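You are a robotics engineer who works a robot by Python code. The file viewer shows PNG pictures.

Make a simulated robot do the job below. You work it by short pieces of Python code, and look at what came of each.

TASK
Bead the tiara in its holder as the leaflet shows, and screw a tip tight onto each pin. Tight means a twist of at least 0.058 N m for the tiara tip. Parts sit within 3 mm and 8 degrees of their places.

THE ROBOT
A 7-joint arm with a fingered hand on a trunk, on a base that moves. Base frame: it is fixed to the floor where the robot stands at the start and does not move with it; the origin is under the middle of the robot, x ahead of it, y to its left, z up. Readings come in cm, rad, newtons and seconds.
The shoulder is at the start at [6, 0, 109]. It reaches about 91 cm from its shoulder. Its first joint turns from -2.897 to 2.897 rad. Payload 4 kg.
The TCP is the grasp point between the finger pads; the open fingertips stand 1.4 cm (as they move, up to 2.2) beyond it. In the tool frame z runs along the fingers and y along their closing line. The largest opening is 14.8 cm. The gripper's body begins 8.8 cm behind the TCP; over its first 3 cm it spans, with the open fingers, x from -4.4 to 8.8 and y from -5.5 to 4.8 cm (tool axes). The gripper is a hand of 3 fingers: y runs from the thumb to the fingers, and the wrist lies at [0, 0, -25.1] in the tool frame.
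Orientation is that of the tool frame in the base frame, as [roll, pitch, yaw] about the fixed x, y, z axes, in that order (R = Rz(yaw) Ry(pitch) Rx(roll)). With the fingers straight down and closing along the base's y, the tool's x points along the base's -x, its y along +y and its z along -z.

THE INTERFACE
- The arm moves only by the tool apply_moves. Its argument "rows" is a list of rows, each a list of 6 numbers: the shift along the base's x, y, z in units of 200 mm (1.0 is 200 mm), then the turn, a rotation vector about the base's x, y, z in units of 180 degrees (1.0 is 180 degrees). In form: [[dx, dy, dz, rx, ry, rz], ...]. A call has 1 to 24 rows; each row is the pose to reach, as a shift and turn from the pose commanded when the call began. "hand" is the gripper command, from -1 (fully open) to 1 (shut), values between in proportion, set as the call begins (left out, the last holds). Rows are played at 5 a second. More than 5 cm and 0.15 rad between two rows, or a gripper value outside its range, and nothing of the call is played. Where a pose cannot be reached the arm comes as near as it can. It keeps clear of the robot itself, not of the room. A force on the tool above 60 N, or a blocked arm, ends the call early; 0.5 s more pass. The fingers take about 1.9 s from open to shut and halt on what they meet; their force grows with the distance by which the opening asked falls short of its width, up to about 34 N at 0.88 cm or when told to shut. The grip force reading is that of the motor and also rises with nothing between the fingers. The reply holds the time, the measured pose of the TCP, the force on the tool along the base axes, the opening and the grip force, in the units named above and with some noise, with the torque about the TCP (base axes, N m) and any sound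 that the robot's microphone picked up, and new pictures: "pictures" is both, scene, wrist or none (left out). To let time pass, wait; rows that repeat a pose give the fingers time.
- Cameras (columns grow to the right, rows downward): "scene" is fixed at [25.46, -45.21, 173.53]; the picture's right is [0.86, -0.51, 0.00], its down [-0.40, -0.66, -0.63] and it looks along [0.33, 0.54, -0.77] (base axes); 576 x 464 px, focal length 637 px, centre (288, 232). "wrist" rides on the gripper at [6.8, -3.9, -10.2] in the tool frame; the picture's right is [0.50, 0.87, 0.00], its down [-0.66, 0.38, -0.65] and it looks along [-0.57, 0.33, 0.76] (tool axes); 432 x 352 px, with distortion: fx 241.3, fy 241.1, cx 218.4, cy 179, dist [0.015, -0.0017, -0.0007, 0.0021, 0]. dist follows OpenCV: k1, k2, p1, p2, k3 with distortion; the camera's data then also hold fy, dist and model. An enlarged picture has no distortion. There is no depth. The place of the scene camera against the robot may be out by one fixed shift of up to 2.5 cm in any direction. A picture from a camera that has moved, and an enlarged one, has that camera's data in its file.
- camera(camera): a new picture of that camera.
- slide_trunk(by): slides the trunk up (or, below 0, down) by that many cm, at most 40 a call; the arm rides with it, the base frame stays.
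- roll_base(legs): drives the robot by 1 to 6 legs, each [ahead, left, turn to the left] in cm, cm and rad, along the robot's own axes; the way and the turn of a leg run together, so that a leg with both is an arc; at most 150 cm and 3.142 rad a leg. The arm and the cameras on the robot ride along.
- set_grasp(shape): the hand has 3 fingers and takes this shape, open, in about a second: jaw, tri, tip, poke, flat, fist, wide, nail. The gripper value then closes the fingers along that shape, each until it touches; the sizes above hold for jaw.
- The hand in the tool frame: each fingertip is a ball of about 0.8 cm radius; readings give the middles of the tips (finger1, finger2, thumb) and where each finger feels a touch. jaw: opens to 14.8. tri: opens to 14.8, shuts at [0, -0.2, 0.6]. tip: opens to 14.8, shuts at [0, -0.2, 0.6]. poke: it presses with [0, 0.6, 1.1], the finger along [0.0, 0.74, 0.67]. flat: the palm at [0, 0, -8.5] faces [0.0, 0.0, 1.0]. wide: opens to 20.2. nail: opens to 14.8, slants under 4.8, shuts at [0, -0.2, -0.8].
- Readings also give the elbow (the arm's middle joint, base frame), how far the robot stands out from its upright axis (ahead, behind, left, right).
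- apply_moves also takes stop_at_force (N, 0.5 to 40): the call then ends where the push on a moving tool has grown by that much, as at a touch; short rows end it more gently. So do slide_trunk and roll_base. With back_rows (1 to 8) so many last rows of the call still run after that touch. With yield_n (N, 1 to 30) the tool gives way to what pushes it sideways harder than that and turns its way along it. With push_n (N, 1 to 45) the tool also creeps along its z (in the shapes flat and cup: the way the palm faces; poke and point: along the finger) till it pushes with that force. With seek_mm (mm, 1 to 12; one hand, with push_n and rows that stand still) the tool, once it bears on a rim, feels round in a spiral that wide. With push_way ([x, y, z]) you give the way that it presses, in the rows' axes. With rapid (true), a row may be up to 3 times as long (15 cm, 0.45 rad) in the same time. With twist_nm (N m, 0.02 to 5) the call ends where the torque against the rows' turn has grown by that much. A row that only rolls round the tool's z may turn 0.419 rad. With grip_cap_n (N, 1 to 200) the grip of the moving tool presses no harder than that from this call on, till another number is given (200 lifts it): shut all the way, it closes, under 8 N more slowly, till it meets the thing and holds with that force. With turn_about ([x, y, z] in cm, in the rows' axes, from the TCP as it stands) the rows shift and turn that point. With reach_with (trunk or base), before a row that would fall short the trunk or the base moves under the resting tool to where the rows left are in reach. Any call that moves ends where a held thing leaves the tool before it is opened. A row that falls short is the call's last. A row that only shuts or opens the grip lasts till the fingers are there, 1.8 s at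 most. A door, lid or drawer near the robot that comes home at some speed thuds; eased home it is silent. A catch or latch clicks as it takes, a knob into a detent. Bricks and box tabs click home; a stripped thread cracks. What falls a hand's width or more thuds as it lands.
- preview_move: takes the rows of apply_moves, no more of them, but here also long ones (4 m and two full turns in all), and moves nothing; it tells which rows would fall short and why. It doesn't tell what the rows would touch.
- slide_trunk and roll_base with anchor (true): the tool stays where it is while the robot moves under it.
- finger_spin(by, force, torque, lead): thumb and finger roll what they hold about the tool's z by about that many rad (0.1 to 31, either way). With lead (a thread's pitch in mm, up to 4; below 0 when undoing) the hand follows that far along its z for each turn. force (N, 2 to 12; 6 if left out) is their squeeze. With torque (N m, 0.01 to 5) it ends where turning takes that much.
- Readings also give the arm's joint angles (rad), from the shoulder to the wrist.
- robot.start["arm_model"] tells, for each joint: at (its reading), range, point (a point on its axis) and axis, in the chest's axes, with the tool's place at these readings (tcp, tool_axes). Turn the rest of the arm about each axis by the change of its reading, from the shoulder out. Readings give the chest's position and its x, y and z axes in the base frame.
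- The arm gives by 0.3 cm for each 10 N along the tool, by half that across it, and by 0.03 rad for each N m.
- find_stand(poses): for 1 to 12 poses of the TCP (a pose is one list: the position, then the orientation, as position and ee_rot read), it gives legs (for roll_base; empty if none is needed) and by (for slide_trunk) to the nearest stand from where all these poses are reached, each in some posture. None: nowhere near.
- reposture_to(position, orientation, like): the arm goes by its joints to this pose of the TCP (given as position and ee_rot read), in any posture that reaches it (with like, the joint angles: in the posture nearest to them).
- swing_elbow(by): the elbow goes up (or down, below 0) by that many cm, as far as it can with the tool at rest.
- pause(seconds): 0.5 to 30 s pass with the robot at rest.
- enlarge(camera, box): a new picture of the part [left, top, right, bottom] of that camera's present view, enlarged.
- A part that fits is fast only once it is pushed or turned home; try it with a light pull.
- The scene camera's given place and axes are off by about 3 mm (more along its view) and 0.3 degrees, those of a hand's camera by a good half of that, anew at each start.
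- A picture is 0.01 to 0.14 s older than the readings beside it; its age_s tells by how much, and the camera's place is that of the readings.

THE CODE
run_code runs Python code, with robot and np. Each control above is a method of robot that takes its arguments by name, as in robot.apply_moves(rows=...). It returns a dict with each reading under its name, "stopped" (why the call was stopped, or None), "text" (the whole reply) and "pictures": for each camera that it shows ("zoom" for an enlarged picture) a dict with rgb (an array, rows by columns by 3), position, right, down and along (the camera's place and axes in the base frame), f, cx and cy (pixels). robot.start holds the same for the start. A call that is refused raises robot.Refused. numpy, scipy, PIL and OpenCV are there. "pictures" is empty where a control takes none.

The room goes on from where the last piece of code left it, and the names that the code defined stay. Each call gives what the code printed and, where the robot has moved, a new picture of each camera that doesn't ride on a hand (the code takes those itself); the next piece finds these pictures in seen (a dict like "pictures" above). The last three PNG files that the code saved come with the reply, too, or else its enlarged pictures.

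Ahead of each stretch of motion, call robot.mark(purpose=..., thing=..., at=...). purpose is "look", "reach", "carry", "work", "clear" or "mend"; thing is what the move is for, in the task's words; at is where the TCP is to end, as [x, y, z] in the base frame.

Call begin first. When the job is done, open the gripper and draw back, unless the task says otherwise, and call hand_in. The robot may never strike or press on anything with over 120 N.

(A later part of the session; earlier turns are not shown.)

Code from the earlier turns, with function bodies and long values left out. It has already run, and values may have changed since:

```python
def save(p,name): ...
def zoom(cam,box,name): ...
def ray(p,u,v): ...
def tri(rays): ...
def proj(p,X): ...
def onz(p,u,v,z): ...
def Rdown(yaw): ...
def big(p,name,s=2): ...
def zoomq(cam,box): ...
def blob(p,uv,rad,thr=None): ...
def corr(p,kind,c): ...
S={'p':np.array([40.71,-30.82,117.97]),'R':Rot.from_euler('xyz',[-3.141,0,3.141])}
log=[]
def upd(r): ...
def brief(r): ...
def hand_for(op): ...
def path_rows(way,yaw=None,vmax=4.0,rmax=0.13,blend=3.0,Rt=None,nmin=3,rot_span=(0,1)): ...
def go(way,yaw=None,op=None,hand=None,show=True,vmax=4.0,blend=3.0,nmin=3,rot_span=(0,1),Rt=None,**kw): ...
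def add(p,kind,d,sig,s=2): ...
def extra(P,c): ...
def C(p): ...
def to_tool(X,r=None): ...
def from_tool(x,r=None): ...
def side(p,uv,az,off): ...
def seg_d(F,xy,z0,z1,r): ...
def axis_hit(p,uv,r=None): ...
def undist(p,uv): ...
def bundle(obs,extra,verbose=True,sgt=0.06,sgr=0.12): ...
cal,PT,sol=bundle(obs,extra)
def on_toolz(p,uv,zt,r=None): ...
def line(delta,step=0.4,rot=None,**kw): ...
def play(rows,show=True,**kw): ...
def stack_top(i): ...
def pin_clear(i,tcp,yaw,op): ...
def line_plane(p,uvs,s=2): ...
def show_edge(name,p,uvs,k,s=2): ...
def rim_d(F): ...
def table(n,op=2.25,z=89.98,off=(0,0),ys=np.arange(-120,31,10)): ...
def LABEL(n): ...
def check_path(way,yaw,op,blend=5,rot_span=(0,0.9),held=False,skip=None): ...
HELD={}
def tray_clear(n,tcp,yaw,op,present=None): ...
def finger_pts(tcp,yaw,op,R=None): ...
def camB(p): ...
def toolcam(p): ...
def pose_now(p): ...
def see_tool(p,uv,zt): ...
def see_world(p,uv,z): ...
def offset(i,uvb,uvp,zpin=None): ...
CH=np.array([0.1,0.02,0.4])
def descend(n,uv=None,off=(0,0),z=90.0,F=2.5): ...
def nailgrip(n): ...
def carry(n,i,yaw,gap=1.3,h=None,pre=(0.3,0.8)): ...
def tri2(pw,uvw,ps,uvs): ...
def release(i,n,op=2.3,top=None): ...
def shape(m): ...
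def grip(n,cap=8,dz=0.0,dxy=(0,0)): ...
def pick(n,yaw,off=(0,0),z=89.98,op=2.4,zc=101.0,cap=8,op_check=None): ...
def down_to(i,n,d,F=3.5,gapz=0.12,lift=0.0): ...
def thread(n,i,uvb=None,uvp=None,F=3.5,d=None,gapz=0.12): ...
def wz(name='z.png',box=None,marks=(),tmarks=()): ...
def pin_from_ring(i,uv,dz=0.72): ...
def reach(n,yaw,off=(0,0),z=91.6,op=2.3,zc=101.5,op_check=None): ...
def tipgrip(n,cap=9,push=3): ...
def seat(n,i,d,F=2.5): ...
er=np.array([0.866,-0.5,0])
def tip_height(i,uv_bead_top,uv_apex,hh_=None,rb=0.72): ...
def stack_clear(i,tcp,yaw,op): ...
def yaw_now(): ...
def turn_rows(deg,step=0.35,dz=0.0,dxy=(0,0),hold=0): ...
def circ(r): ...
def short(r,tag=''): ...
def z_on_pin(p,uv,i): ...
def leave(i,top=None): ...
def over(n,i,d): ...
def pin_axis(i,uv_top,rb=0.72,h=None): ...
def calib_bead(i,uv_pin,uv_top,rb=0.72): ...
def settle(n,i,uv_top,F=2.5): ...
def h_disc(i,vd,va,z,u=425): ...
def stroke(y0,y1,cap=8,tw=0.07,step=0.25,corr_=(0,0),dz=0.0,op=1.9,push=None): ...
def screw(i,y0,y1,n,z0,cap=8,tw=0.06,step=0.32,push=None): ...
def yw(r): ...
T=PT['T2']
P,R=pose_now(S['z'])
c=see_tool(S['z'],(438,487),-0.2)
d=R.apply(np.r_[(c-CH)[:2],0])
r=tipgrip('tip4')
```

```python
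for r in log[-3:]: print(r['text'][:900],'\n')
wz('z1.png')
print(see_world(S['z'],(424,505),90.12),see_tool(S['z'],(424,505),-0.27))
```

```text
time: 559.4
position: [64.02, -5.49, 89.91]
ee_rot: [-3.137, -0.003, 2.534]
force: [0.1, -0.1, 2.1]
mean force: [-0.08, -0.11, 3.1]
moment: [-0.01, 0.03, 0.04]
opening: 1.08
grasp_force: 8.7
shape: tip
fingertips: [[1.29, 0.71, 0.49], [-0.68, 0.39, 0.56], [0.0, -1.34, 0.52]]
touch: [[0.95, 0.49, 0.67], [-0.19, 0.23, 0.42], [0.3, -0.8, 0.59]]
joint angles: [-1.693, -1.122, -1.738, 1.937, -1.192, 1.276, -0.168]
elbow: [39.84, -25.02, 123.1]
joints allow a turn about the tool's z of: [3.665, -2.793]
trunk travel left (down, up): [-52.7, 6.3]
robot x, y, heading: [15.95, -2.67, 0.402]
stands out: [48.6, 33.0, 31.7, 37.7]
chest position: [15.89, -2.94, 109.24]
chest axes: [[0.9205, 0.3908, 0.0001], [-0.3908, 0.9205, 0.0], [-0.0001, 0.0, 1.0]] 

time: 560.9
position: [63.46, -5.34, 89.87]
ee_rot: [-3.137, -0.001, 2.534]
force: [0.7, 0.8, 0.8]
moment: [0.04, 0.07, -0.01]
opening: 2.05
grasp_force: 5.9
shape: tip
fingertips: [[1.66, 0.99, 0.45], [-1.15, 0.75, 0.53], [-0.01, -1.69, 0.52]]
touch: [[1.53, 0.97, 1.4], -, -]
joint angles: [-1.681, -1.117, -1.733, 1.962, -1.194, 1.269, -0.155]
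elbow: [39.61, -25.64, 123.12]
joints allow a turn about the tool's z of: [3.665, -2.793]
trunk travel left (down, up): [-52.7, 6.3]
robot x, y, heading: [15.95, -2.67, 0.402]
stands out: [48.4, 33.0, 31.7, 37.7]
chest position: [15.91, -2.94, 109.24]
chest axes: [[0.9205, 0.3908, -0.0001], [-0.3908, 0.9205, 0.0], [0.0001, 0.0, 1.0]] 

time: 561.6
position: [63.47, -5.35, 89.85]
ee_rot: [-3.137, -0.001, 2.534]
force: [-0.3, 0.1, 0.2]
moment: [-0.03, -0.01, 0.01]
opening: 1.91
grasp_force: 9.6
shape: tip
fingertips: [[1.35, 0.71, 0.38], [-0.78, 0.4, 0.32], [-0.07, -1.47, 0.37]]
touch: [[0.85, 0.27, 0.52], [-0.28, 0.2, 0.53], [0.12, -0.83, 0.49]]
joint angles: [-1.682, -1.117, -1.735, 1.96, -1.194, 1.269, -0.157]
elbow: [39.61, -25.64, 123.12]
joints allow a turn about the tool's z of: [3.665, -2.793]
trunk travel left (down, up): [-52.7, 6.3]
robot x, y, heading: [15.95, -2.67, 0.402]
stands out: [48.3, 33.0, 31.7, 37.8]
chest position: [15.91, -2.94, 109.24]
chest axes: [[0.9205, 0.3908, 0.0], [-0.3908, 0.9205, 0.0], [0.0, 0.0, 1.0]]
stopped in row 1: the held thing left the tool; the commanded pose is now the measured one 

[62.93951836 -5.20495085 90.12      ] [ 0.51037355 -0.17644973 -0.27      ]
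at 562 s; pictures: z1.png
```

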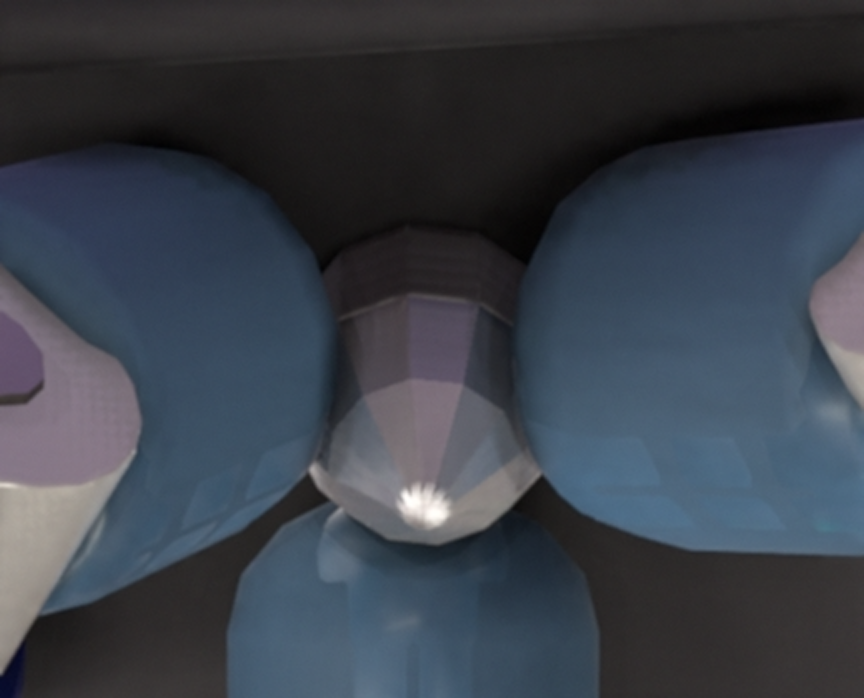

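```python
robot.mark(purpose='mend',thing='tiara tip',at=[63.6,-5.4,91.0])
r=play([[0.35/20,-0.08/20,0.05/20,0,0,0],[0.7/20,-0.16/20,0.05/20,0,0,0]],show=False);short(r);print(r['fingertips'])
r=play([[0,0,0.1/20,0,0,0],[0,0,0.6/20,0,0,0],[-0.2/20,0.05/20,1.3/20,0,0,0],[-0.5/20,0.12/20,1.5/20,0,0,0]],hand=hand_for(2.9),grip_cap_n=200,show=False);short(r);print(r['fingertips'])
wz('z1.png',marks=[[63.6,-5.36,90.12]])
```

```text
t 562.4 p [64.06, -5.52, 89.85] yaw -35 F [-0.1, 0.2, -0.3] Mz -0.01 op 1.9 gf 8.9 touch [[0.93, 0.27, 0.53], [-0.37, 0.22, 0.45], [0.2, -0.77, 0.52]] | 
[[1.35, 0.71, 0.38], [-0.81, 0.54, 0.3], [-0.07, -1.47, 0.37]]
 t 563.7 p [63.61, -5.37, 91.58] yaw -35 F [-0.4, 0.3, -1.0] Mz 0.03 op 2.84 gf 0.0 touch None | 
[[1.99, 1.09, 0.58], [-1.85, 1.06, 0.66], [0.02, -2.16, 0.57]]
  predicted px 415 403
at 564 s; pictures: scene, z1.png
```

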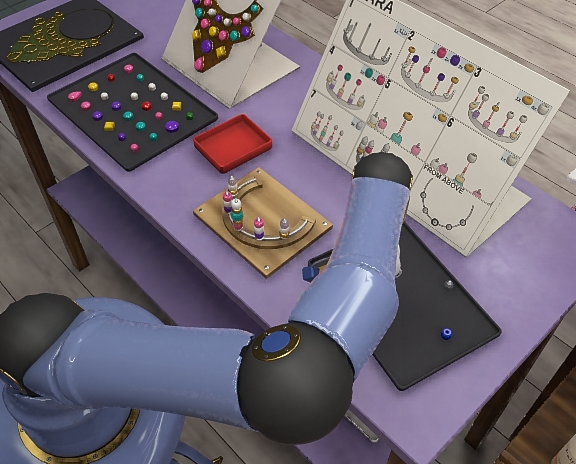

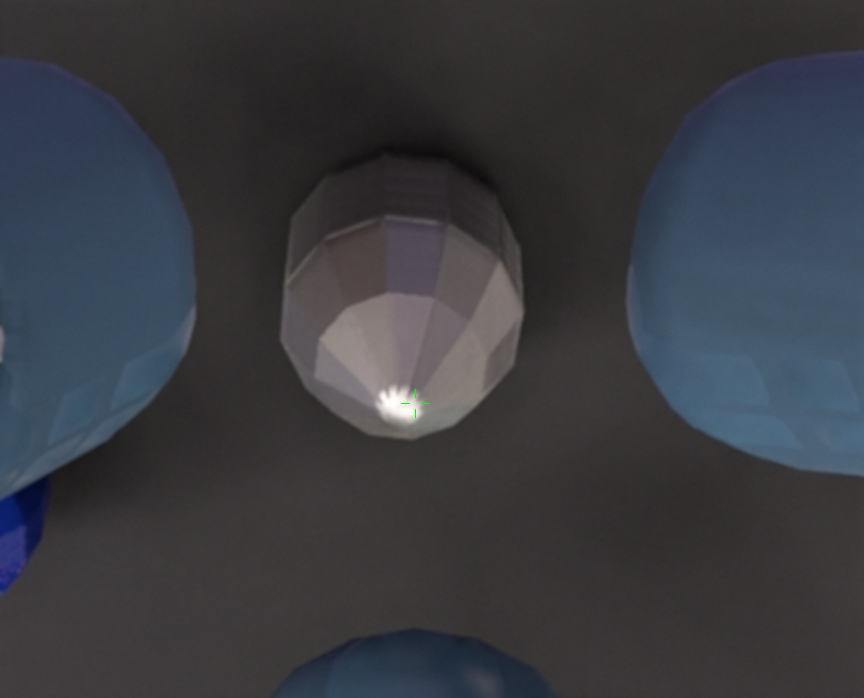

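```python
def descend(n,uv=None,off=(0,0),z=90.0,F=2.5,**kw):
    b=PT[n].copy();P,R=pose_now(S['z'])
    if uv is not None: b=see_world(S['z'],uv,PT[n][2])
    d=b-(R.apply(CH)+P); d[:2]+=off; dz=z-P[2]
    print('bead seen',b.round(2),'shift',d[:2].round(2))
    assert np.linalg.norm(b[:2]-PT[n][:2])<0.5
    fr=[0.25,0.5,0.7,0.85,0.94,1.0]
    rows=[[d[0]*min(1,f*2)/20,d[1]*min(1,f*2)/20,dz*f/20,0,0,0] for f in fr]
    return play(rows,stop_at_force=F,**kw)
robot.mark(purpose='reach',thing='tiara tip',at=[63.55,-5.45,89.9])
r=descend('tip4',(400,405),z=89.85,hand=hand_for(2.15))
r=tipgrip('tip4');c=circ(r);print(c)
if c is not None and np.linalg.norm(c)<0.3 and not r['stopped']:
    r=carry('tip4',2,-45,gap=1.55)
else: wz('z1.png')
```

```text
bead seen [63.61 -5.45 90.12] shift [ 0.07 -0.1 ]
t 565.5 p [63.76, -5.34, 89.86] rot [-3.137, -0.003, 2.534] F [-0.8, -0.1, 0.6] M [0.0, 0.0, -0.01] open 2.11 gf 0.0 stop stopped in row 6: the force on the tool changed by as much as was asked; the commanded pose now lies on the row's line, as far along as the tool got
    fingertips: [[1.6, 0.93, 0.61], [-1.58, 0.9, 0.58], [0.05, -1.92, 0.7]] | touch: [[1.27, 1.08, 1.51], -, [-0.12, -2.04, 1.49]] | joints allow a turn about the tool's z of: [3.665, -2.793] | stopped in row 6: the force on the tool changed by as much as was asked; the commanded pose now lies on the row's line, as far along as the tool got
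t 566.6 p [63.69, -5.44, 89.76] rot [-3.137, -0.003, 2.534] F [0.0, -0.2, -0.1] M [0.0, 0.01, 0.0] open 1.09 gf 9.2 stop None
    mean force: [0.04, 0.39, 1.87] | fingertips: [[1.07, 0.55, 0.63], [-1.07, 0.65, 0.64], [0.03, -1.22, 0.43]] | touch: [[0.57, 0.4, 0.61], [-0.58, 0.46, 0.6], [0.01, -0.68, 0.55]] | joints allow a turn about the tool's z of: [3.665, -2.793]
held top at tool z -0.28
[-0.02618532  0.02394795]
rows 14 least pin clearance 1.07
t 570.3 p [54.68, 20.87, 98.55] rot [3.141, 0.001, 2.356] F [-0.1, -1.1, 0.0] M [0.01, -0.01, -0.04] open 1.1 gf 8.6 stop None
    fingertips: [[1.07, 0.55, 0.63], [-1.07, 0.65, 0.64], [0.03, -1.22, 0.43]] | touch: [[0.64, 0.37, 0.62], [-0.6, 0.31, 0.6], [0.06, -0.54, 0.59]] | joints allow a turn about the tool's z of: [2.967, -3.84]
  predicted px 427 248
  predicted px 417 579
at 570 s; pictures: scene, z.png
```

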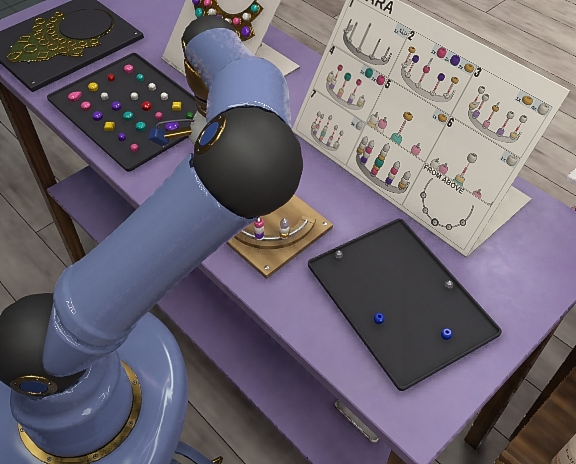

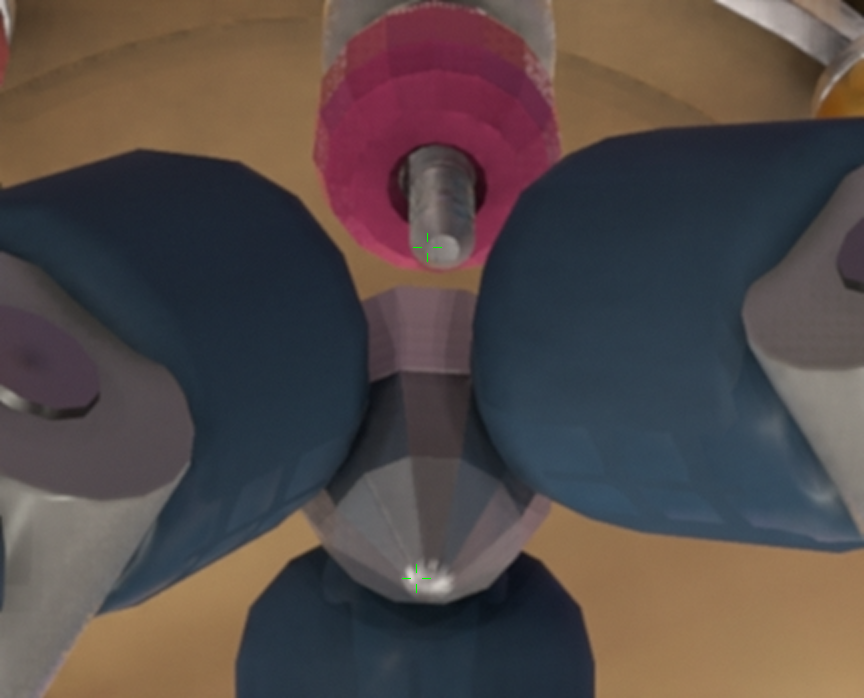

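```python
HELD['zt']=-0.22
calib_bead(2,(443,248),(440,3))
HELD['ax']=see_tool(S['z'],(428,580),HELD['zt'])
d=offset(2,(428,580),(443,248))
over('tip4',2,d)
```

```text
bead edge depth 1.17 du -1.5
bead in tool [ 0.08  0.1  -0.22] pin [54.61 21.11 95.59] vs [54.58 21.02 95.59] shift [-0.05  0.12]
left over by readings [ 0.03 -0.03] [54.57 21.02 97.61]
at 571 s; pictures: scene, z1.png
```

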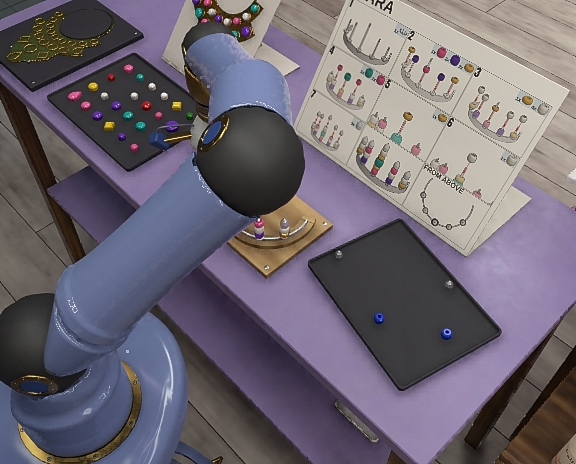

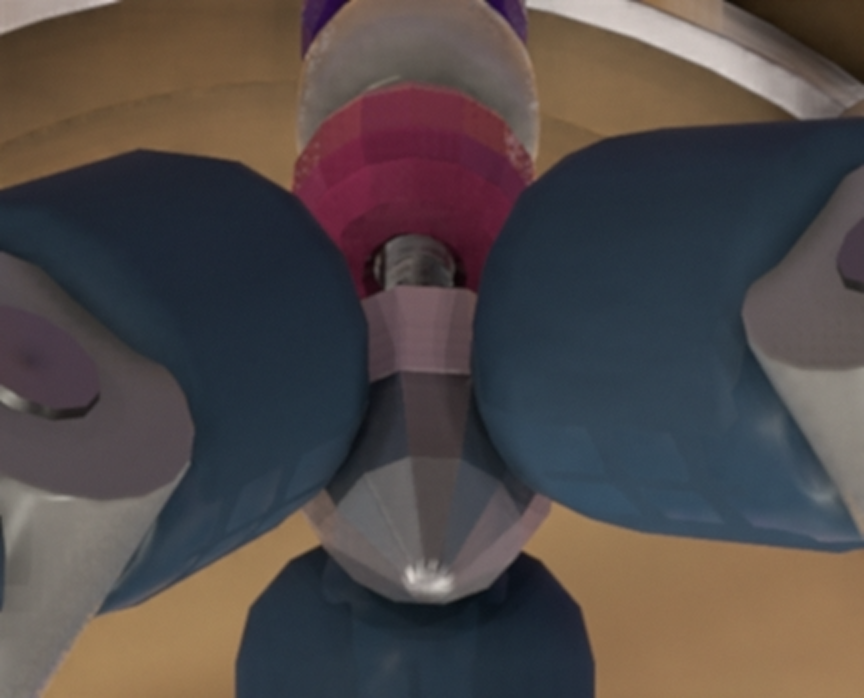

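```python
r=settle('tip4',2,(417,85))
```

```text
left over by picture [ 0.01 -0.05] by readings [ 0.03 -0.03]
t 573.6 p [54.67, 21.01, 96.53] rot [3.139, 0.001, 2.356] F [-0.3, -0.7, 0.8] M [0.0, -0.03, -0.03] open 1.21 gf 9.0 stop stopped in row 9: the force on the tool changed by as much as was asked; the commanded pose now lies on the row's line, as far along as the tool got
    fingertips: [[1.08, 0.59, 0.49], [-1.12, 0.53, 0.55], [0.03, -1.22, 0.43]] | touch: [[0.6, 0.3, 0.57], [-0.7, 0.39, 0.43], [0.02, -0.78, 0.49]] | joints allow a turn about the tool's z of: [2.967, -3.84] | stopped in row 9: the force on the tool changed by as much as was asked; the commanded pose now lies on the row's line, as far along as the tool got
depth 0.52
at 574 s; pictures: scene, z1.png
```

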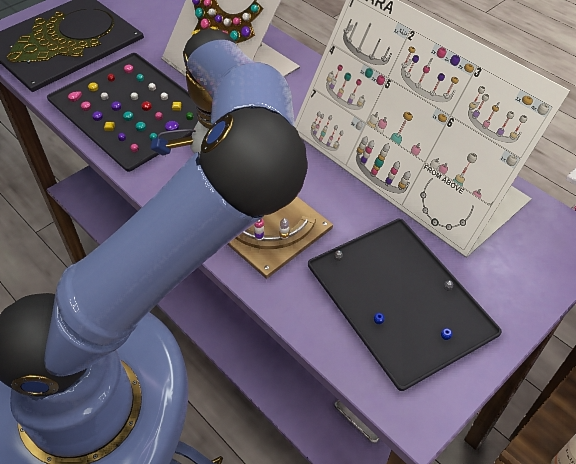

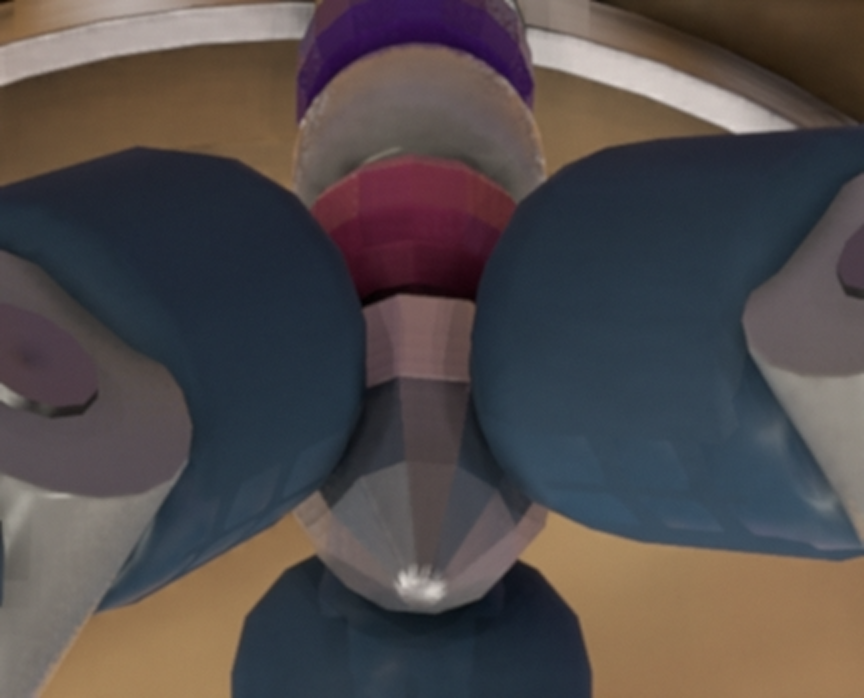

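```python
robot.mark(purpose='work',thing='tiara tip',at=[54.62,21.03,96.15])
y=yaw_now()
r=play(turn_rows(-93-y,0.2),show=False,push_n=2,twist_nm=0.06);short(r)
HELD['turned']=y-yaw_now()
if not r['stopped']:
    r=screw(2,-36,-93,4,96.42,step=0.21,push=3)
```

```text
t 575.1 p [54.68, 21.05, 96.49] yaw -93 F [0.5, 0.7, 2.0] Mz 0.03 op 1.21 gf 8.9 touch [[0.59, 0.37, 0.5], [-0.6, 0.5, 0.44], [0.0, -0.65, 0.51]] | 
 t 579.8 p [54.7, 21.09, 96.3] yaw -93 F [0.1, 1.0, 1.7] Mz 0.0 op 1.34 gf 7.8 touch [[0.59, 0.23, 0.55], [-0.72, 0.38, 0.49], [-0.01, -0.67, 0.47]] | 
 t 584.1 p [54.69, 21.1, 96.19] yaw -93 F [0.6, -0.4, 2.5] Mz 0.03 op 1.25 gf 7.9 touch [[0.58, 0.29, 0.45], [-0.57, 0.36, 0.45], [-0.07, -0.72, 0.49]] | 
 t 588.4 p [54.55, 21.08, 96.34] yaw -93 F [0.5, 0.0, 1.3] Mz 0.05 op 0.87 gf 6.7 touch [[0.66, 0.35, 0.64], [-0.67, 0.49, 0.62], [0.0, -0.59, 0.59]] | 
 t 592.7 p [54.7, 21.18, 96.18] yaw -93 F [2.2, 0.7, 1.7] Mz 0.02 op 0.87 gf 8.0 touch [[0.51, 0.31, 0.61], [-0.76, 0.4, 0.58], [-0.05, -0.71, 0.58]] | 
turned so far 276 deg
at 593 s; pictures: scene, z1.png
```

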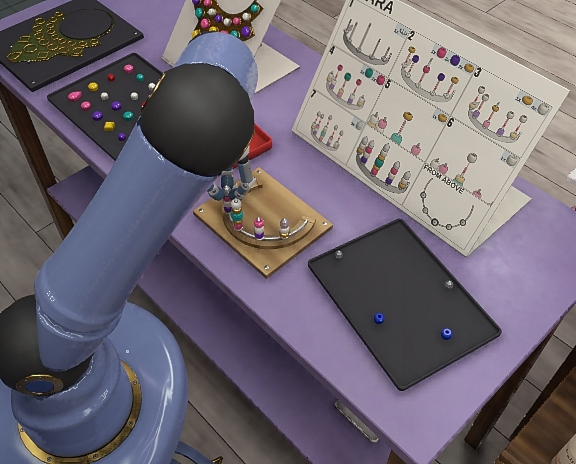

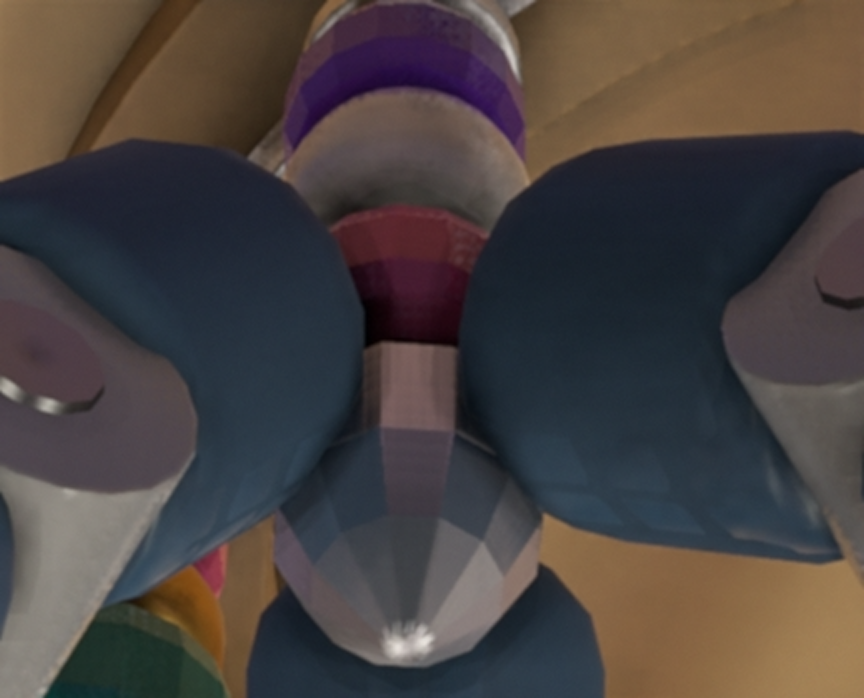

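```python
def h_bead(i,ve,va,z,u=420):
    tc=toolcam(S['z'])
    c1=onz(tc,u/2,ve/2,z-stack_top(i)+HELD['h'])-0.72*er
    o,d=ray(tc,u/2,va/2); t=((c1-o)@er)/(d@er); A=o+t*d
    return round(z-A[2]-PT[f'T{i}'][2],3)
print('first',h_bead(2,157,585,96.55),'now',h_bead(2,207,640,96.2))
r=screw(2,-36,-93,2,96.4,step=0.21,push=3)
if not r['stopped']: r=screw(2,-36,-93,7,96.38,step=0.26)
```

```text
first 1.293 now 1.223
 t 597.1 p [54.74, 21.05, 96.04] yaw -93 F [0.5, 0.7, 3.5] Mz 0.0 op 0.91 gf 7.8 touch [[0.54, 0.43, 0.57], [-0.75, 0.4, 0.62], [-0.01, -0.72, 0.6]] | 
 t 601.5 p [54.65, 20.97, 96.05] yaw -93 F [-0.3, 0.9, 3.1] Mz 0.03 op 0.98 gf 8.6 touch [[0.62, 0.44, 0.47], [-0.64, 0.4, 0.6], [-0.09, -0.7, 0.59]] | 
turned so far 390 deg
 t 605.2 p [54.71, 21.01, 96.02] yaw -93 F [-1.1, 0.1, 0.8] Mz 0.01 op 1.0 gf 7.7 touch [[0.65, 0.38, 0.54], [-0.63, 0.42, 0.51], [0.09, -0.63, 0.62]] | 
 t 609.3 p [54.63, 21.06, 96.29] yaw -93 F [-0.3, -0.6, -0.1] Mz 0.03 op 1.2 gf 7.8 touch [[0.58, 0.3, 0.45], [-0.56, 0.38, 0.6], [-0.01, -0.64, 0.54]] | 
 t 612.9 p [54.69, 21.06, 96.34] yaw -93 F [0.1, 0.2, 0.1] Mz 0.01 op 1.2 gf 5.4 touch [[0.71, 0.29, 0.46], [-0.57, 0.37, 0.65], [0.0, -0.8, 0.59]] | 
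 t 616.6 p [54.84, 21.18, 96.35] yaw -93 F [0.6, -0.5, 0.3] Mz 0.03 op 1.32 gf 6.0 touch [[0.61, 0.14, 0.44], [-0.65, 0.35, 0.58], [-0.14, -0.72, 0.52]] | 
 t 620.2 p [54.66, 21.03, 96.35] yaw -93 F [-0.3, 1.0, -0.4] Mz -0.01 op 0.8 gf 5.3 touch [[0.68, 0.42, 0.56], [-0.66, 0.52, 0.61], [0.02, -0.66, 0.65]] | 
 t 624.1 p [54.69, 21.06, 96.38] yaw -93 F [2.0, -1.4, -0.6] Mz 0.02 op 0.96 gf 8.1 touch [[0.55, 0.31, 0.64], [-0.73, 0.37, 0.58], [-0.02, -0.64, 0.59]] | 
 t 628.2 p [54.58, 20.93, 96.18] yaw -93 F [1.0, 1.2, -0.1] Mz 0.01 op 1.07 gf 7.5 touch [[0.61, 0.36, 0.59], [-0.62, 0.46, 0.49], [0.02, -0.76, 0.44]] | 
turned so far 789 deg
at 628 s; pictures: scene, z1.png
```

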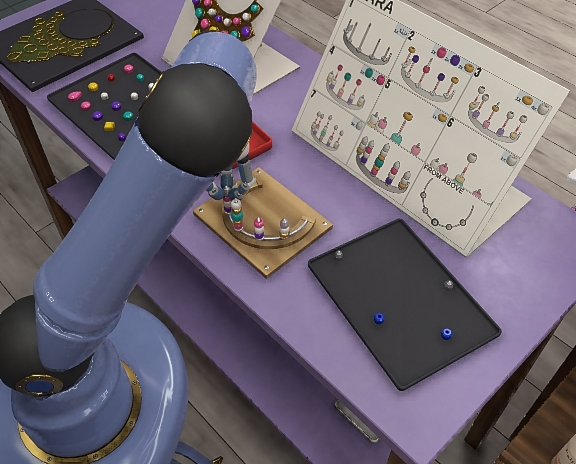

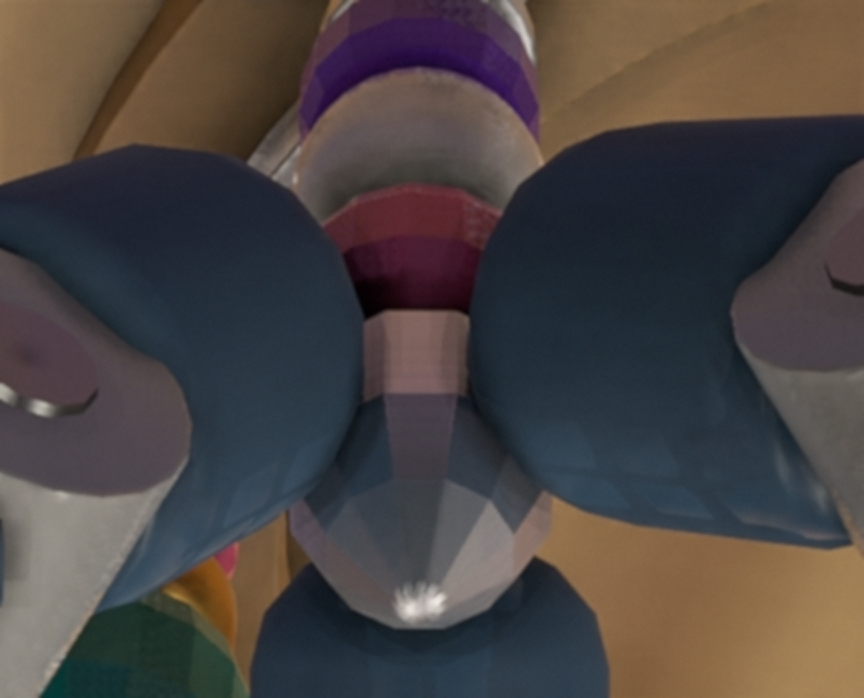

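```python
h=h_bead(2,185,602,96.25);print('now',h)
if h<1.19: r=screw(2,-36,-93,11,96.25,step=0.26)
```

```text
now 1.11
 t 632.3 p [54.68, 20.99, 96.37] yaw -93 F [-0.2, -0.6, 1.3] Mz 0.02 op 1.09 gf 7.5 touch [[0.63, 0.36, 0.51], [-0.6, 0.38, 0.57], [-0.03, -0.61, 0.52]] | 
 t 636.1 p [54.66, 21.03, 96.26] yaw -93 F [0.3, -0.8, 0.0] Mz 0.04 op 0.96 gf 5.7 touch [[0.59, 0.38, 0.44], [-0.75, 0.46, 0.61], [-0.01, -0.71, 0.56]] | 
 t 639.7 p [54.61, 20.9, 96.32] yaw -93 F [-0.6, 0.3, 0.1] Mz 0.02 op 1.09 gf 5.4 touch [[0.58, 0.32, 0.59], [-0.7, 0.43, 0.54], [-0.02, -0.69, 0.48]] | 
 t 643.5 p [54.59, 21.03, 96.06] yaw -93 F [0.0, 0.6, -0.2] Mz -0.01 op 1.11 gf 5.4 touch [[0.65, 0.34, 0.54], [-0.59, 0.41, 0.51], [-0.06, -0.63, 0.48]] | 
 t 647.1 p [54.64, 21.02, 96.33] yaw -93 F [0.9, 1.1, -0.1] Mz 0.03 op 1.18 gf 5.4 touch [[0.56, 0.27, 0.51], [-0.77, 0.44, 0.61], [0.06, -0.64, 0.43]] | 
 t 651.1 p [54.69, 21.03, 96.12] yaw -93 F [0.8, -0.6, 0.6] Mz 0.01 op 1.16 gf 5.9 touch [[0.56, 0.34, 0.52], [-0.56, 0.38, 0.51], [-0.02, -0.76, 0.56]] | 
 t 655.2 p [54.72, 20.99, 96.2] yaw -93 F [0.9, 0.0, -0.1] Mz 0.02 op 1.17 gf 7.9 touch [[0.63, 0.37, 0.61], [-0.56, 0.39, 0.57], [-0.08, -0.65, 0.5]] | 
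 t 659.2 p [54.68, 20.84, 96.13] yaw -93 F [-0.2, -0.7, 0.3] Mz -0.01 op 1.2 gf 5.9 touch [[0.59, 0.28, 0.49], [-0.62, 0.42, 0.59], [0.03, -0.74, 0.51]] | 
 t 663.2 p [54.7, 20.89, 96.09] yaw -93 F [1.5, -0.4, 0.8] Mz -0.02 op 1.09 gf 5.4 touch [[0.57, 0.31, 0.49], [-0.62, 0.41, 0.59], [-0.11, -0.75, 0.46]] | 
 t 667.2 p [54.69, 20.99, 96.18] yaw -93 F [1.1, 2.3, -0.1] Mz -0.03 op 1.11 gf 7.8 touch [[0.58, 0.44, 0.62], [-0.7, 0.41, 0.53], [0.02, -0.66, 0.56]] | 
 t 671.1 p [54.73, 20.91, 96.17] yaw -93 F [0.7, 1.2, 0.5] Mz 0.01 op 1.12 gf 6.5 touch [[0.67, 0.28, 0.6], [-0.7, 0.4, 0.61], [-0.12, -0.7, 0.49]] | 
turned so far 1416 deg
at 671 s; pictures: scene, z1.png
```

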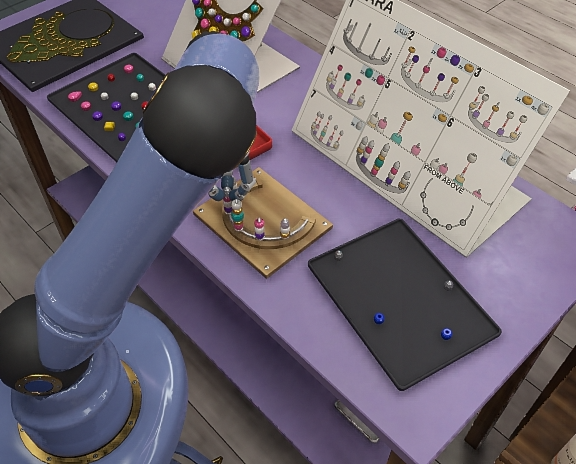

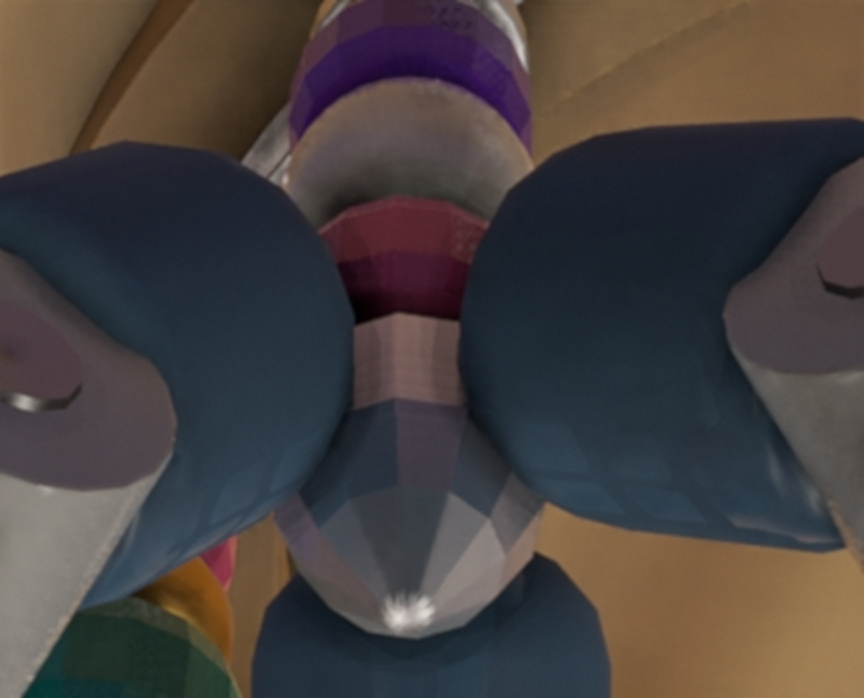

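```python
h=h_bead(2,198,612,96.15);print('now',h)
r=screw(2,-36,-93,6,96.15,cap=9.5,tw=0.06,step=0.2)
```

```text
now 1.056
 t 674.9 p [54.57, 20.79, 96.19] yaw -93 F [2.1, 1.8, -0.7] Mz 0.0 op 1.07 gf 9.4 touch [[0.64, 0.29, 0.52], [-0.58, 0.35, 0.63], [-0.05, -0.66, 0.54]] | 
 t 679.1 p [54.59, 20.9, 96.14] yaw -93 F [1.1, -0.4, -1.1] Mz 0.03 op 1.06 gf 9.5 touch [[0.6, 0.37, 0.65], [-0.57, 0.35, 0.64], [0.0, -0.67, 0.54]] | 
 t 683.3 p [54.71, 20.95, 96.14] yaw -93 F [-0.9, 1.3, 0.4] Mz 0.03 op 1.16 gf 9.9 touch [[0.8, 0.33, 0.5], [-0.6, 0.55, 0.51], [0.06, -0.61, 0.41]] | 
 t 687.5 p [54.73, 21.02, 96.23] yaw -93 F [0.3, -0.9, -0.3] Mz 0.06 op 1.08 gf 9.1 touch [[0.68, 0.26, 0.58], [-0.39, 0.45, 0.66], [0.14, -0.84, 0.54]] | 
 t 691.7 p [54.47, 21.06, 96.03] yaw -93 F [-2.4, 2.3, -0.7] Mz 0.09 op 0.99 gf 8.4 touch [[0.66, 0.38, 0.5], [-0.69, 0.23, 0.58], [0.11, -0.42, 0.47]] | 
 t 696.3 p [54.75, 20.89, 96.16] yaw -93 F [2.3, -0.9, -0.6] Mz 0.03 op 1.31 gf 9.5 touch [[0.27, 0.39, 0.32], [-0.57, 0.33, 0.47], [-0.03, -0.83, 0.49]] | stopped in row 6: the torque grew by the amount asked; the commanded p
turned so far 1758 deg
at 696 s; pictures: scene, z1.png
```

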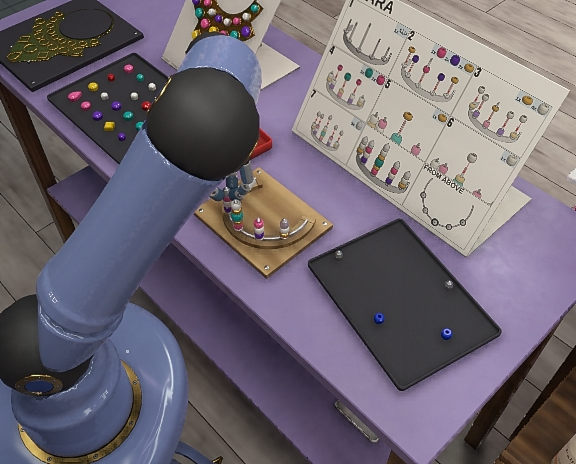

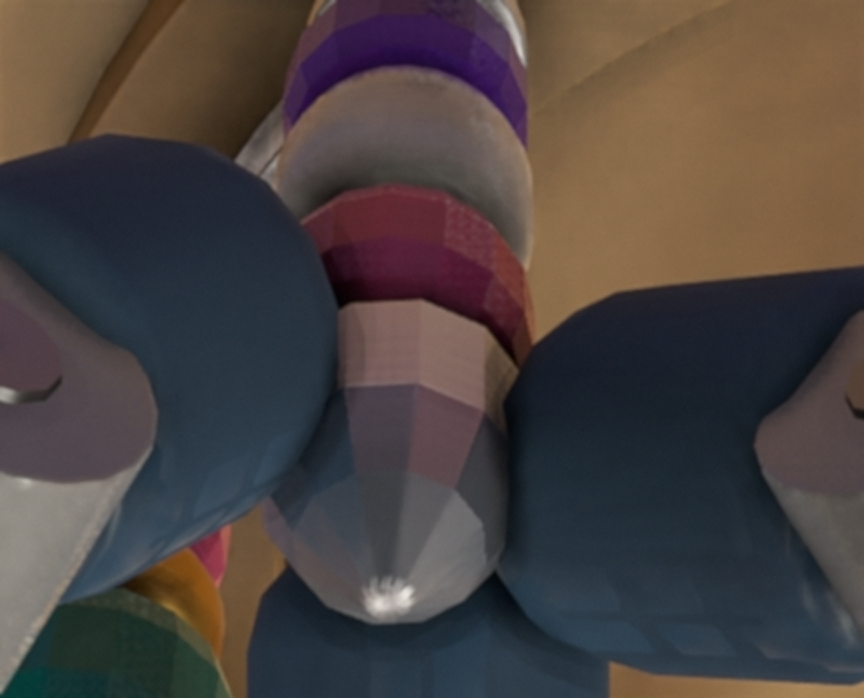

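```python
print('h',h_bead(2,186,598,96.15))
def firm(i,y0,y1,z,xy,cap=14,tw=0.085,step=0.06):
    p=S['p']
    r=stroke(y0,y1,cap=cap,tw=tw,step=step,corr_=(xy[0]-p[0],xy[1]-p[1]),dz=z-p[2],op=2.15)
    print(r['fingertips'],[l for l in r['text'].split('\n') if any(w in l for w in ('sound','crack','click','heard'))])
    return r
r=firm(2,-42,-88,96.15,(54.64,21.0))
if r['stopped'] and 'torque' in r['stopped']:
    r=leave(2,top=99.9)
wz('z1.png')
```

```text
h 1.04
 t 703.2 p [54.72, 21.24, 96.02] yaw -83 F [2.9, 0.7, 0.5] Mz 0.06 op 1.08 gf 13.8 touch [[0.12, 0.38, 0.4], [-0.84, 0.4, 0.49], [-0.11, -0.71, 0.6]] | stopped in row 14: the torque grew by the amount asked; the commanded 
[[0.59, 0.68, 0.51], [-1.23, 0.76, 0.49], [-0.02, -1.23, 0.48]] []
leave t 705.3 p [54.42, 21.25, 99.91] yaw -83 F [-0.7, 0.6, 0.9] Mz -0.03 op 2.2 gf 0.0 touch None |
at 705 s; pictures: scene, z1.png
```

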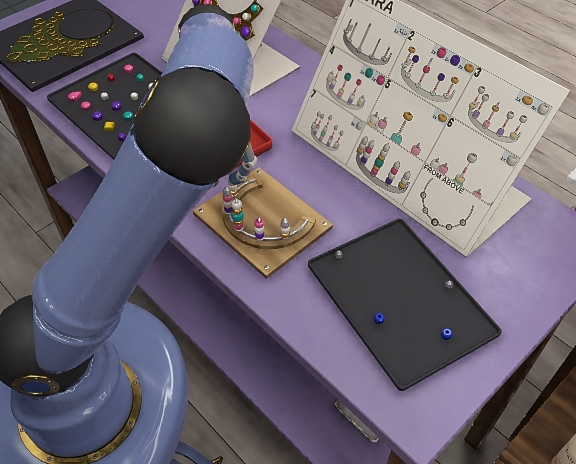

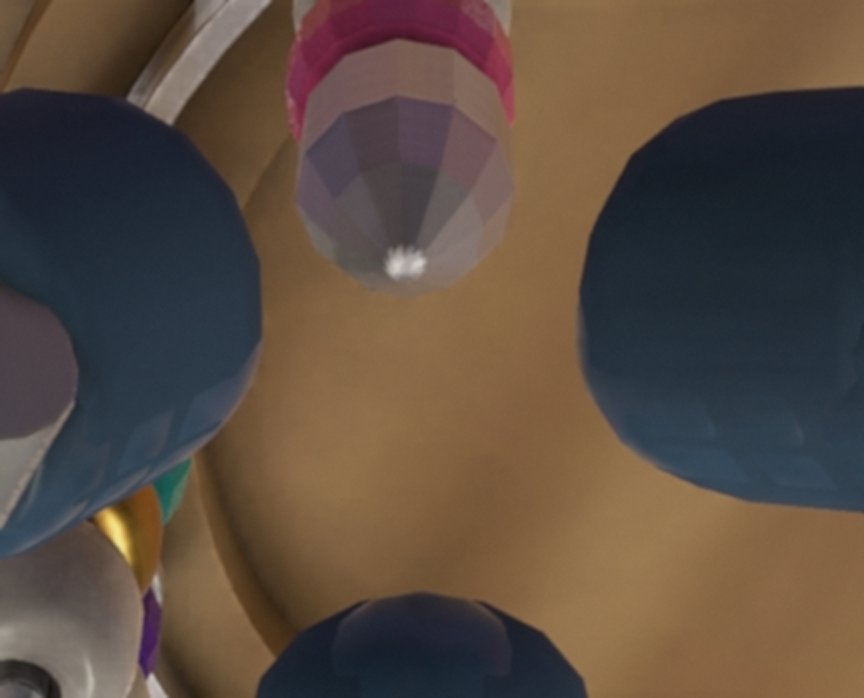

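```python
for n in ('tip2','tip1'):
    print(PT[n])
    for op in (1.7,1.9,2.1):
        for z in (89.9,90.1):
            print(op,z,end=' ');table(n,op,z,(0,0),np.arange(-130,61,10))
T=PT['T4']
for op in (1.3,1.9):
    print(op,' '.join('%d:%.2f'%(y,stack_clear(4,[T[0],T[1],96.15],y,op)) for y in range(70,-141,-7)))
print([stack_top(i) for i in range(1,6)])
```

```text
[77.71236324 -9.18773314 90.11994145]
1.7 89.9 tip2 -130:4.9/-0.7 -120:5.4/-0.6 -110:5.9/-0.5 -100:6.2/-0.3 -90:5.7/-0.2 -80:5.2/-0.4 -70:4.8/-0.6 -60:4.4/-0.7 -50:4.2/-0.7 -40:4.1/-0.7 -30:4.2/-0.7 -20:4.5/-0.7 -10:4.9/-0.7 0:5.4/-0.6 10:5.9/-0.5 20:6.2/-0.3 30:5.7/-0.2 40:5.2/-0.4 50:4.8/-0.6 60:4.4/-0.7
1.7 90.1 tip2 -130:5.0/-0.5 -120:5.5/-0.5 -110:5.9/-0.4 -100:6.3/-0.2 -90:5.8/-0.1 -80:5.3/-0.3 -70:4.8/-0.4 -60:4.5/-0.5 -50:4.3/-0.5 -40:4.2/-0.5 -30:4.3/-0.5 -20:4.6/-0.5 -10:5.0/-0.5 0:5.5/-0.5 10:5.9/-0.4 20:6.3/-0.2 30:5.8/-0.1 40:5.3/-0.3 50:4.8/-0.4 60:4.5/-0.5
1.9 89.9 tip2 -130:4.9/-0.7 -120:5.4/-0.7 -110:5.9/-0.6 -100:6.2/-0.4 -90:5.7/-0.2 -80:5.2/-0.4 -70:4.7/-0.6 -60:4.3/-0.7 -50:4.1/-0.7 -40:4.0/-0.7 -30:4.2/-0.7 -20:4.5/-0.7 -10:4.9/-0.7 0:5.4/-0.7 10:5.9/-0.6 20:6.2/-0.4 30:5.7/-0.2 40:5.2/-0.4 50:4.7/-0.6 60:4.3/-0.7
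1.9 90.1 tip2 -130:5.0/-0.5 -120:5.4/-0.5 -110:5.9/-0.4 -100:6.2/-0.3 -90:5.7/-0.1 -80:5.2/-0.3 -70:4.8/-0.4 -60:4.4/-0.5 -50:4.2/-0.5 -40:4.2/-0.5 -30:4.3/-0.5 -20:4.6/-0.5 -10:5.0/-0.5 0:5.4/-0.5 10:5.9/-0.4 20:6.2/-0.3 30:5.7/-0.1 40:5.2/-0.3 50:4.8/-0.4 60:4.4/-0.5
2.1 89.9 tip2 -130:4.8/-0.7 -120:5.3/-0.7 -110:5.8/-0.6 -100:6.2/-0.5 -90:5.6/-0.3 -80:5.1/-0.5 -70:4.7/-0.7 -60:4.3/-0.7 -50:4.0/-0.7 -40:4.0/-0.7 -30:4.1/-0.7 -20:4.4/-0.7 -10:4.8/-0.7 0:5.3/-0.7 10:5.8/-0.6 20:6.2/-0.5 30:5.6/-0.3 40:5.1/-0.5 50:4.7/-0.7 60:4.3/-0.7
2.1 90.1 tip2 -130:4.9/-0.5 -120:5.4/-0.5 -110:5.9/-0.5 -100:6.2/-0.3 -90:5.7/-0.2 -80:5.2/-0.4 -70:4.7/-0.5 -60:4.4/-0.5 -50:4.1/-0.5 -40:4.1/-0.5 -30:4.2/-0.5 -20:4.5/-0.5 -10:4.9/-0.5 0:5.4/-0.5 10:5.9/-0.5 20:6.2/-0.3 30:5.7/-0.2 40:5.2/-0.4 50:4.7/-0.5 60:4.4/-0.5
[66.06760345  4.59304386 90.11792853]
1.7 89.9 tip1 -130:7.6/-0.6 -120:7.6/-0.4 -110:7.8/-0.6 -100:8.3/-0.7 -90:8.8/-0.7 -80:9.0/-0.7 -70:9.0/-0.7 -60:9.0/-0.7 -50:9.0/-0.7 -40:8.7/-0.7 -30:8.2/-0.7 -20:7.8/-0.7 -10:7.6/-0.6 0:7.6/-0.4 10:7.8/-0.6 20:8.3/-0.7 30:8.8/-0.7 40:9.0/-0.7 50:9.0/-0.7 60:9.0/-0.7
1.7 90.1 tip1 -130:7.7/-0.4 -120:7.7/-0.3 -110:7.9/-0.4 -100:8.4/-0.5 -90:8.9/-0.5 -80:9.0/-0.5 -70:9.0/-0.5 -60:9.0/-0.5 -50:9.0/-0.5 -40:8.8/-0.5 -30:8.3/-0.5 -20:7.9/-0.5 -10:7.7/-0.4 0:7.7/-0.3 10:7.9/-0.4 20:8.4/-0.5 30:8.9/-0.5 40:9.0/-0.5 50:9.0/-0.5 60:9.0/-0.5
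1.9 89.9 tip1 -130:7.6/-0.6 -120:7.6/-0.4 -110:7.8/-0.6 -100:8.2/-0.7 -90:8.8/-0.7 -80:9.0/-0.7 -70:9.0/-0.7 -60:9.0/-0.7 -50:9.0/-0.7 -40:8.7/-0.7 -30:8.1/-0.7 -20:7.7/-0.7 -10:7.6/-0.6 0:7.6/-0.4 10:7.8/-0.6 20:8.2/-0.7 30:8.8/-0.7 40:9.0/-0.7 50:9.0/-0.7 60:9.0/-0.7
1.9 90.1 tip1 -130:7.7/-0.4 -120:7.7/-0.3 -110:7.9/-0.5 -100:8.3/-0.5 -90:8.9/-0.5 -80:9.0/-0.5 -70:9.0/-0.5 -60:9.0/-0.5 -50:9.0/-0.5 -40:8.7/-0.5 -30:8.2/-0.5 -20:7.9/-0.5 -10:7.7/-0.4 0:7.7/-0.3 10:7.9/-0.5 20:8.3/-0.5 30:8.9/-0.5 40:9.0/-0.5 50:9.0/-0.5 60:9.0/-0.5
2.1 89.9 tip1 -130:7.5/-0.6 -120:7.5/-0.5 -110:7.8/-0.7 -100:8.2/-0.7 -90:8.7/-0.7 -80:9.0/-0.7 -70:9.0/-0.6 -60:9.0/-0.6 -50:9.0/-0.7 -40:8.6/-0.7 -30:8.1/-0.7 -20:7.7/-0.7 -10:7.5/-0.6 0:7.5/-0.5 10:7.8/-0.7 20:8.2/-0.7 30:8.7/-0.7 40:9.0/-0.7 50:9.0/-0.6 60:9.0/-0.6
2.1 90.1 tip1 -130:7.6/-0.5 -120:7.7/-0.4 -110:7.9/-0.5 -100:8.3/-0.5 -90:8.8/-0.5 -80:9.0/-0.5 -70:9.0/-0.5 -60:9.0/-0.5 -50:9.0/-0.5 -40:8.7/-0.5 -30:8.2/-0.5 -20:7.8/-0.5 -10:7.6/-0.5 0:7.7/-0.4 10:7.9/-0.5 20:8.3/-0.5 30:8.8/-0.5 40:9.0/-0.5 50:9.0/-0.5 60:9.0/-0.5
1.3 70:-0.07 63:0.24 56:0.57 49:0.91 42:1.25 35:1.58 28:1.72 21:1.40 14:1.06 7:0.72 0:0.38 -7:0.07 -14:-0.22 -21:-0.44 -28:-0.58 -35:-0.53 -42:-0.36 -49:-0.11 -56:0.19 -63:0.52 -70:0.86 -77:1.20 -84:1.53 -91:1.77 -98:1.45 -105:1.11 -112:0.77 -119:0.43 -126:0.11 -133:-0.18 -140:-0.42
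1.9 70:-0.21 63:0.15 56:0.52 49:0.90 42:1.26 35:1.49 28:1.65 21:1.42 14:1.06 7:0.69 0:0.31 -7:-0.05 -14:-0.38 -21:-0.65 -28:-0.79 -35:-0.75 -42:-0.55 -49:-0.25 -56:0.10 -63:0.47 -70:0.84 -77:1.21 -84:1.47 -91:1.63 -98:1.47 -105:1.12 -112:0.75 -119:0.37 -126:-0.00 -133:-0.34 -140:-0.62
[np.float64(93.24648583609437), np.float64(94.93290260330055), np.float64(97.37380199857104), np.float64(94.9363337655904), np.float64(93.23915899828607)]
at 705 s; pictures: none, as the robot has not moved
```

```python
sc=seen['scene']
print([onz(sc,u,v,88.2).round(1) for u,v in ((293,132),(470,255),(449,290))])
r=reach('tip2',-90,off=(-0.2,0),z=92.0,op=2.0,zc=101.5)
wz('z2.png',marks=[PT['tip2']])
```

```text
[array([75.5, 36.4, 88.2]), array([85.1, -5.2, 88.2]), array([77.5, -8.9, 88.2])]
rows 16 least pin clearance 2.1
t 708.9 p [77.6, -9.18, 92.08] rot [-3.142, 0.002, 1.57] F [-0.4, -0.2, 0.5] M [-0.01, 0.02, 0.03] open 2.2 gf 0.0 stop None
    fingertips: [[1.59, 1.04, 0.49], [-1.6, 0.94, 0.65], [-0.01, -1.85, 0.61]] | joints allow a turn about the tool's z of: [2.793, -3.491]
  predicted px 443 354
at 709 s; pictures: scene, z2.png
```

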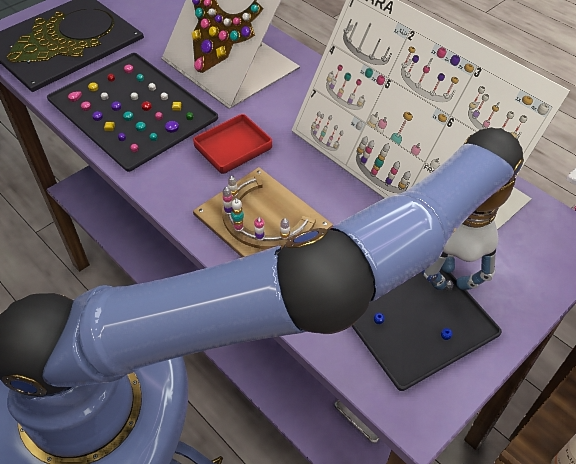

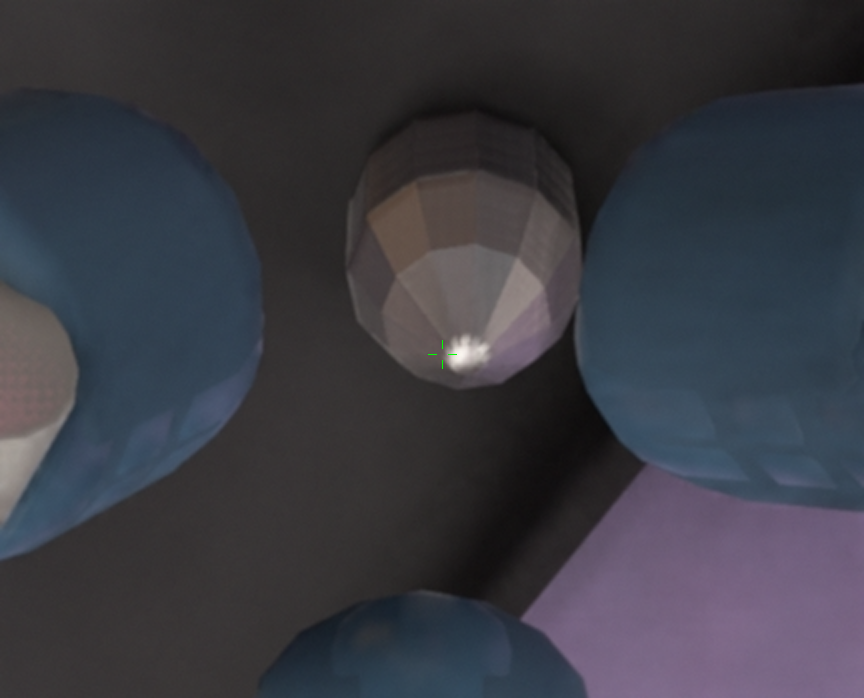

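```python
P,R=pose_now(S['z']);print(P)
b=see_tool(S['z'],(466,354),P[2]-90.12);print('tip',b)
for uv in ((645,465),(522,618),(605,432),(475,590)): print(see_tool(S['z'],uv,P[2]-89.15).round(2))
zsave=S['z']
import cv2
from PIL import Image
im=S['z']['rgb'].astype(float);im=np.clip((im-15)*4,0,255).astype(np.uint8)
Image.fromarray(im).resize((864,698)).save('z1.png')
```

```text
[77.5153809  -9.27876245 92.06129082]
tip [0.16633925 0.30956077 1.94129082]
[-0.51  2.07  2.91]
[-1.98  2.05  2.91]
[-0.42  1.71  2.91]
[-1.94  1.65  2.91]
at 709 s; pictures: z1.png
```

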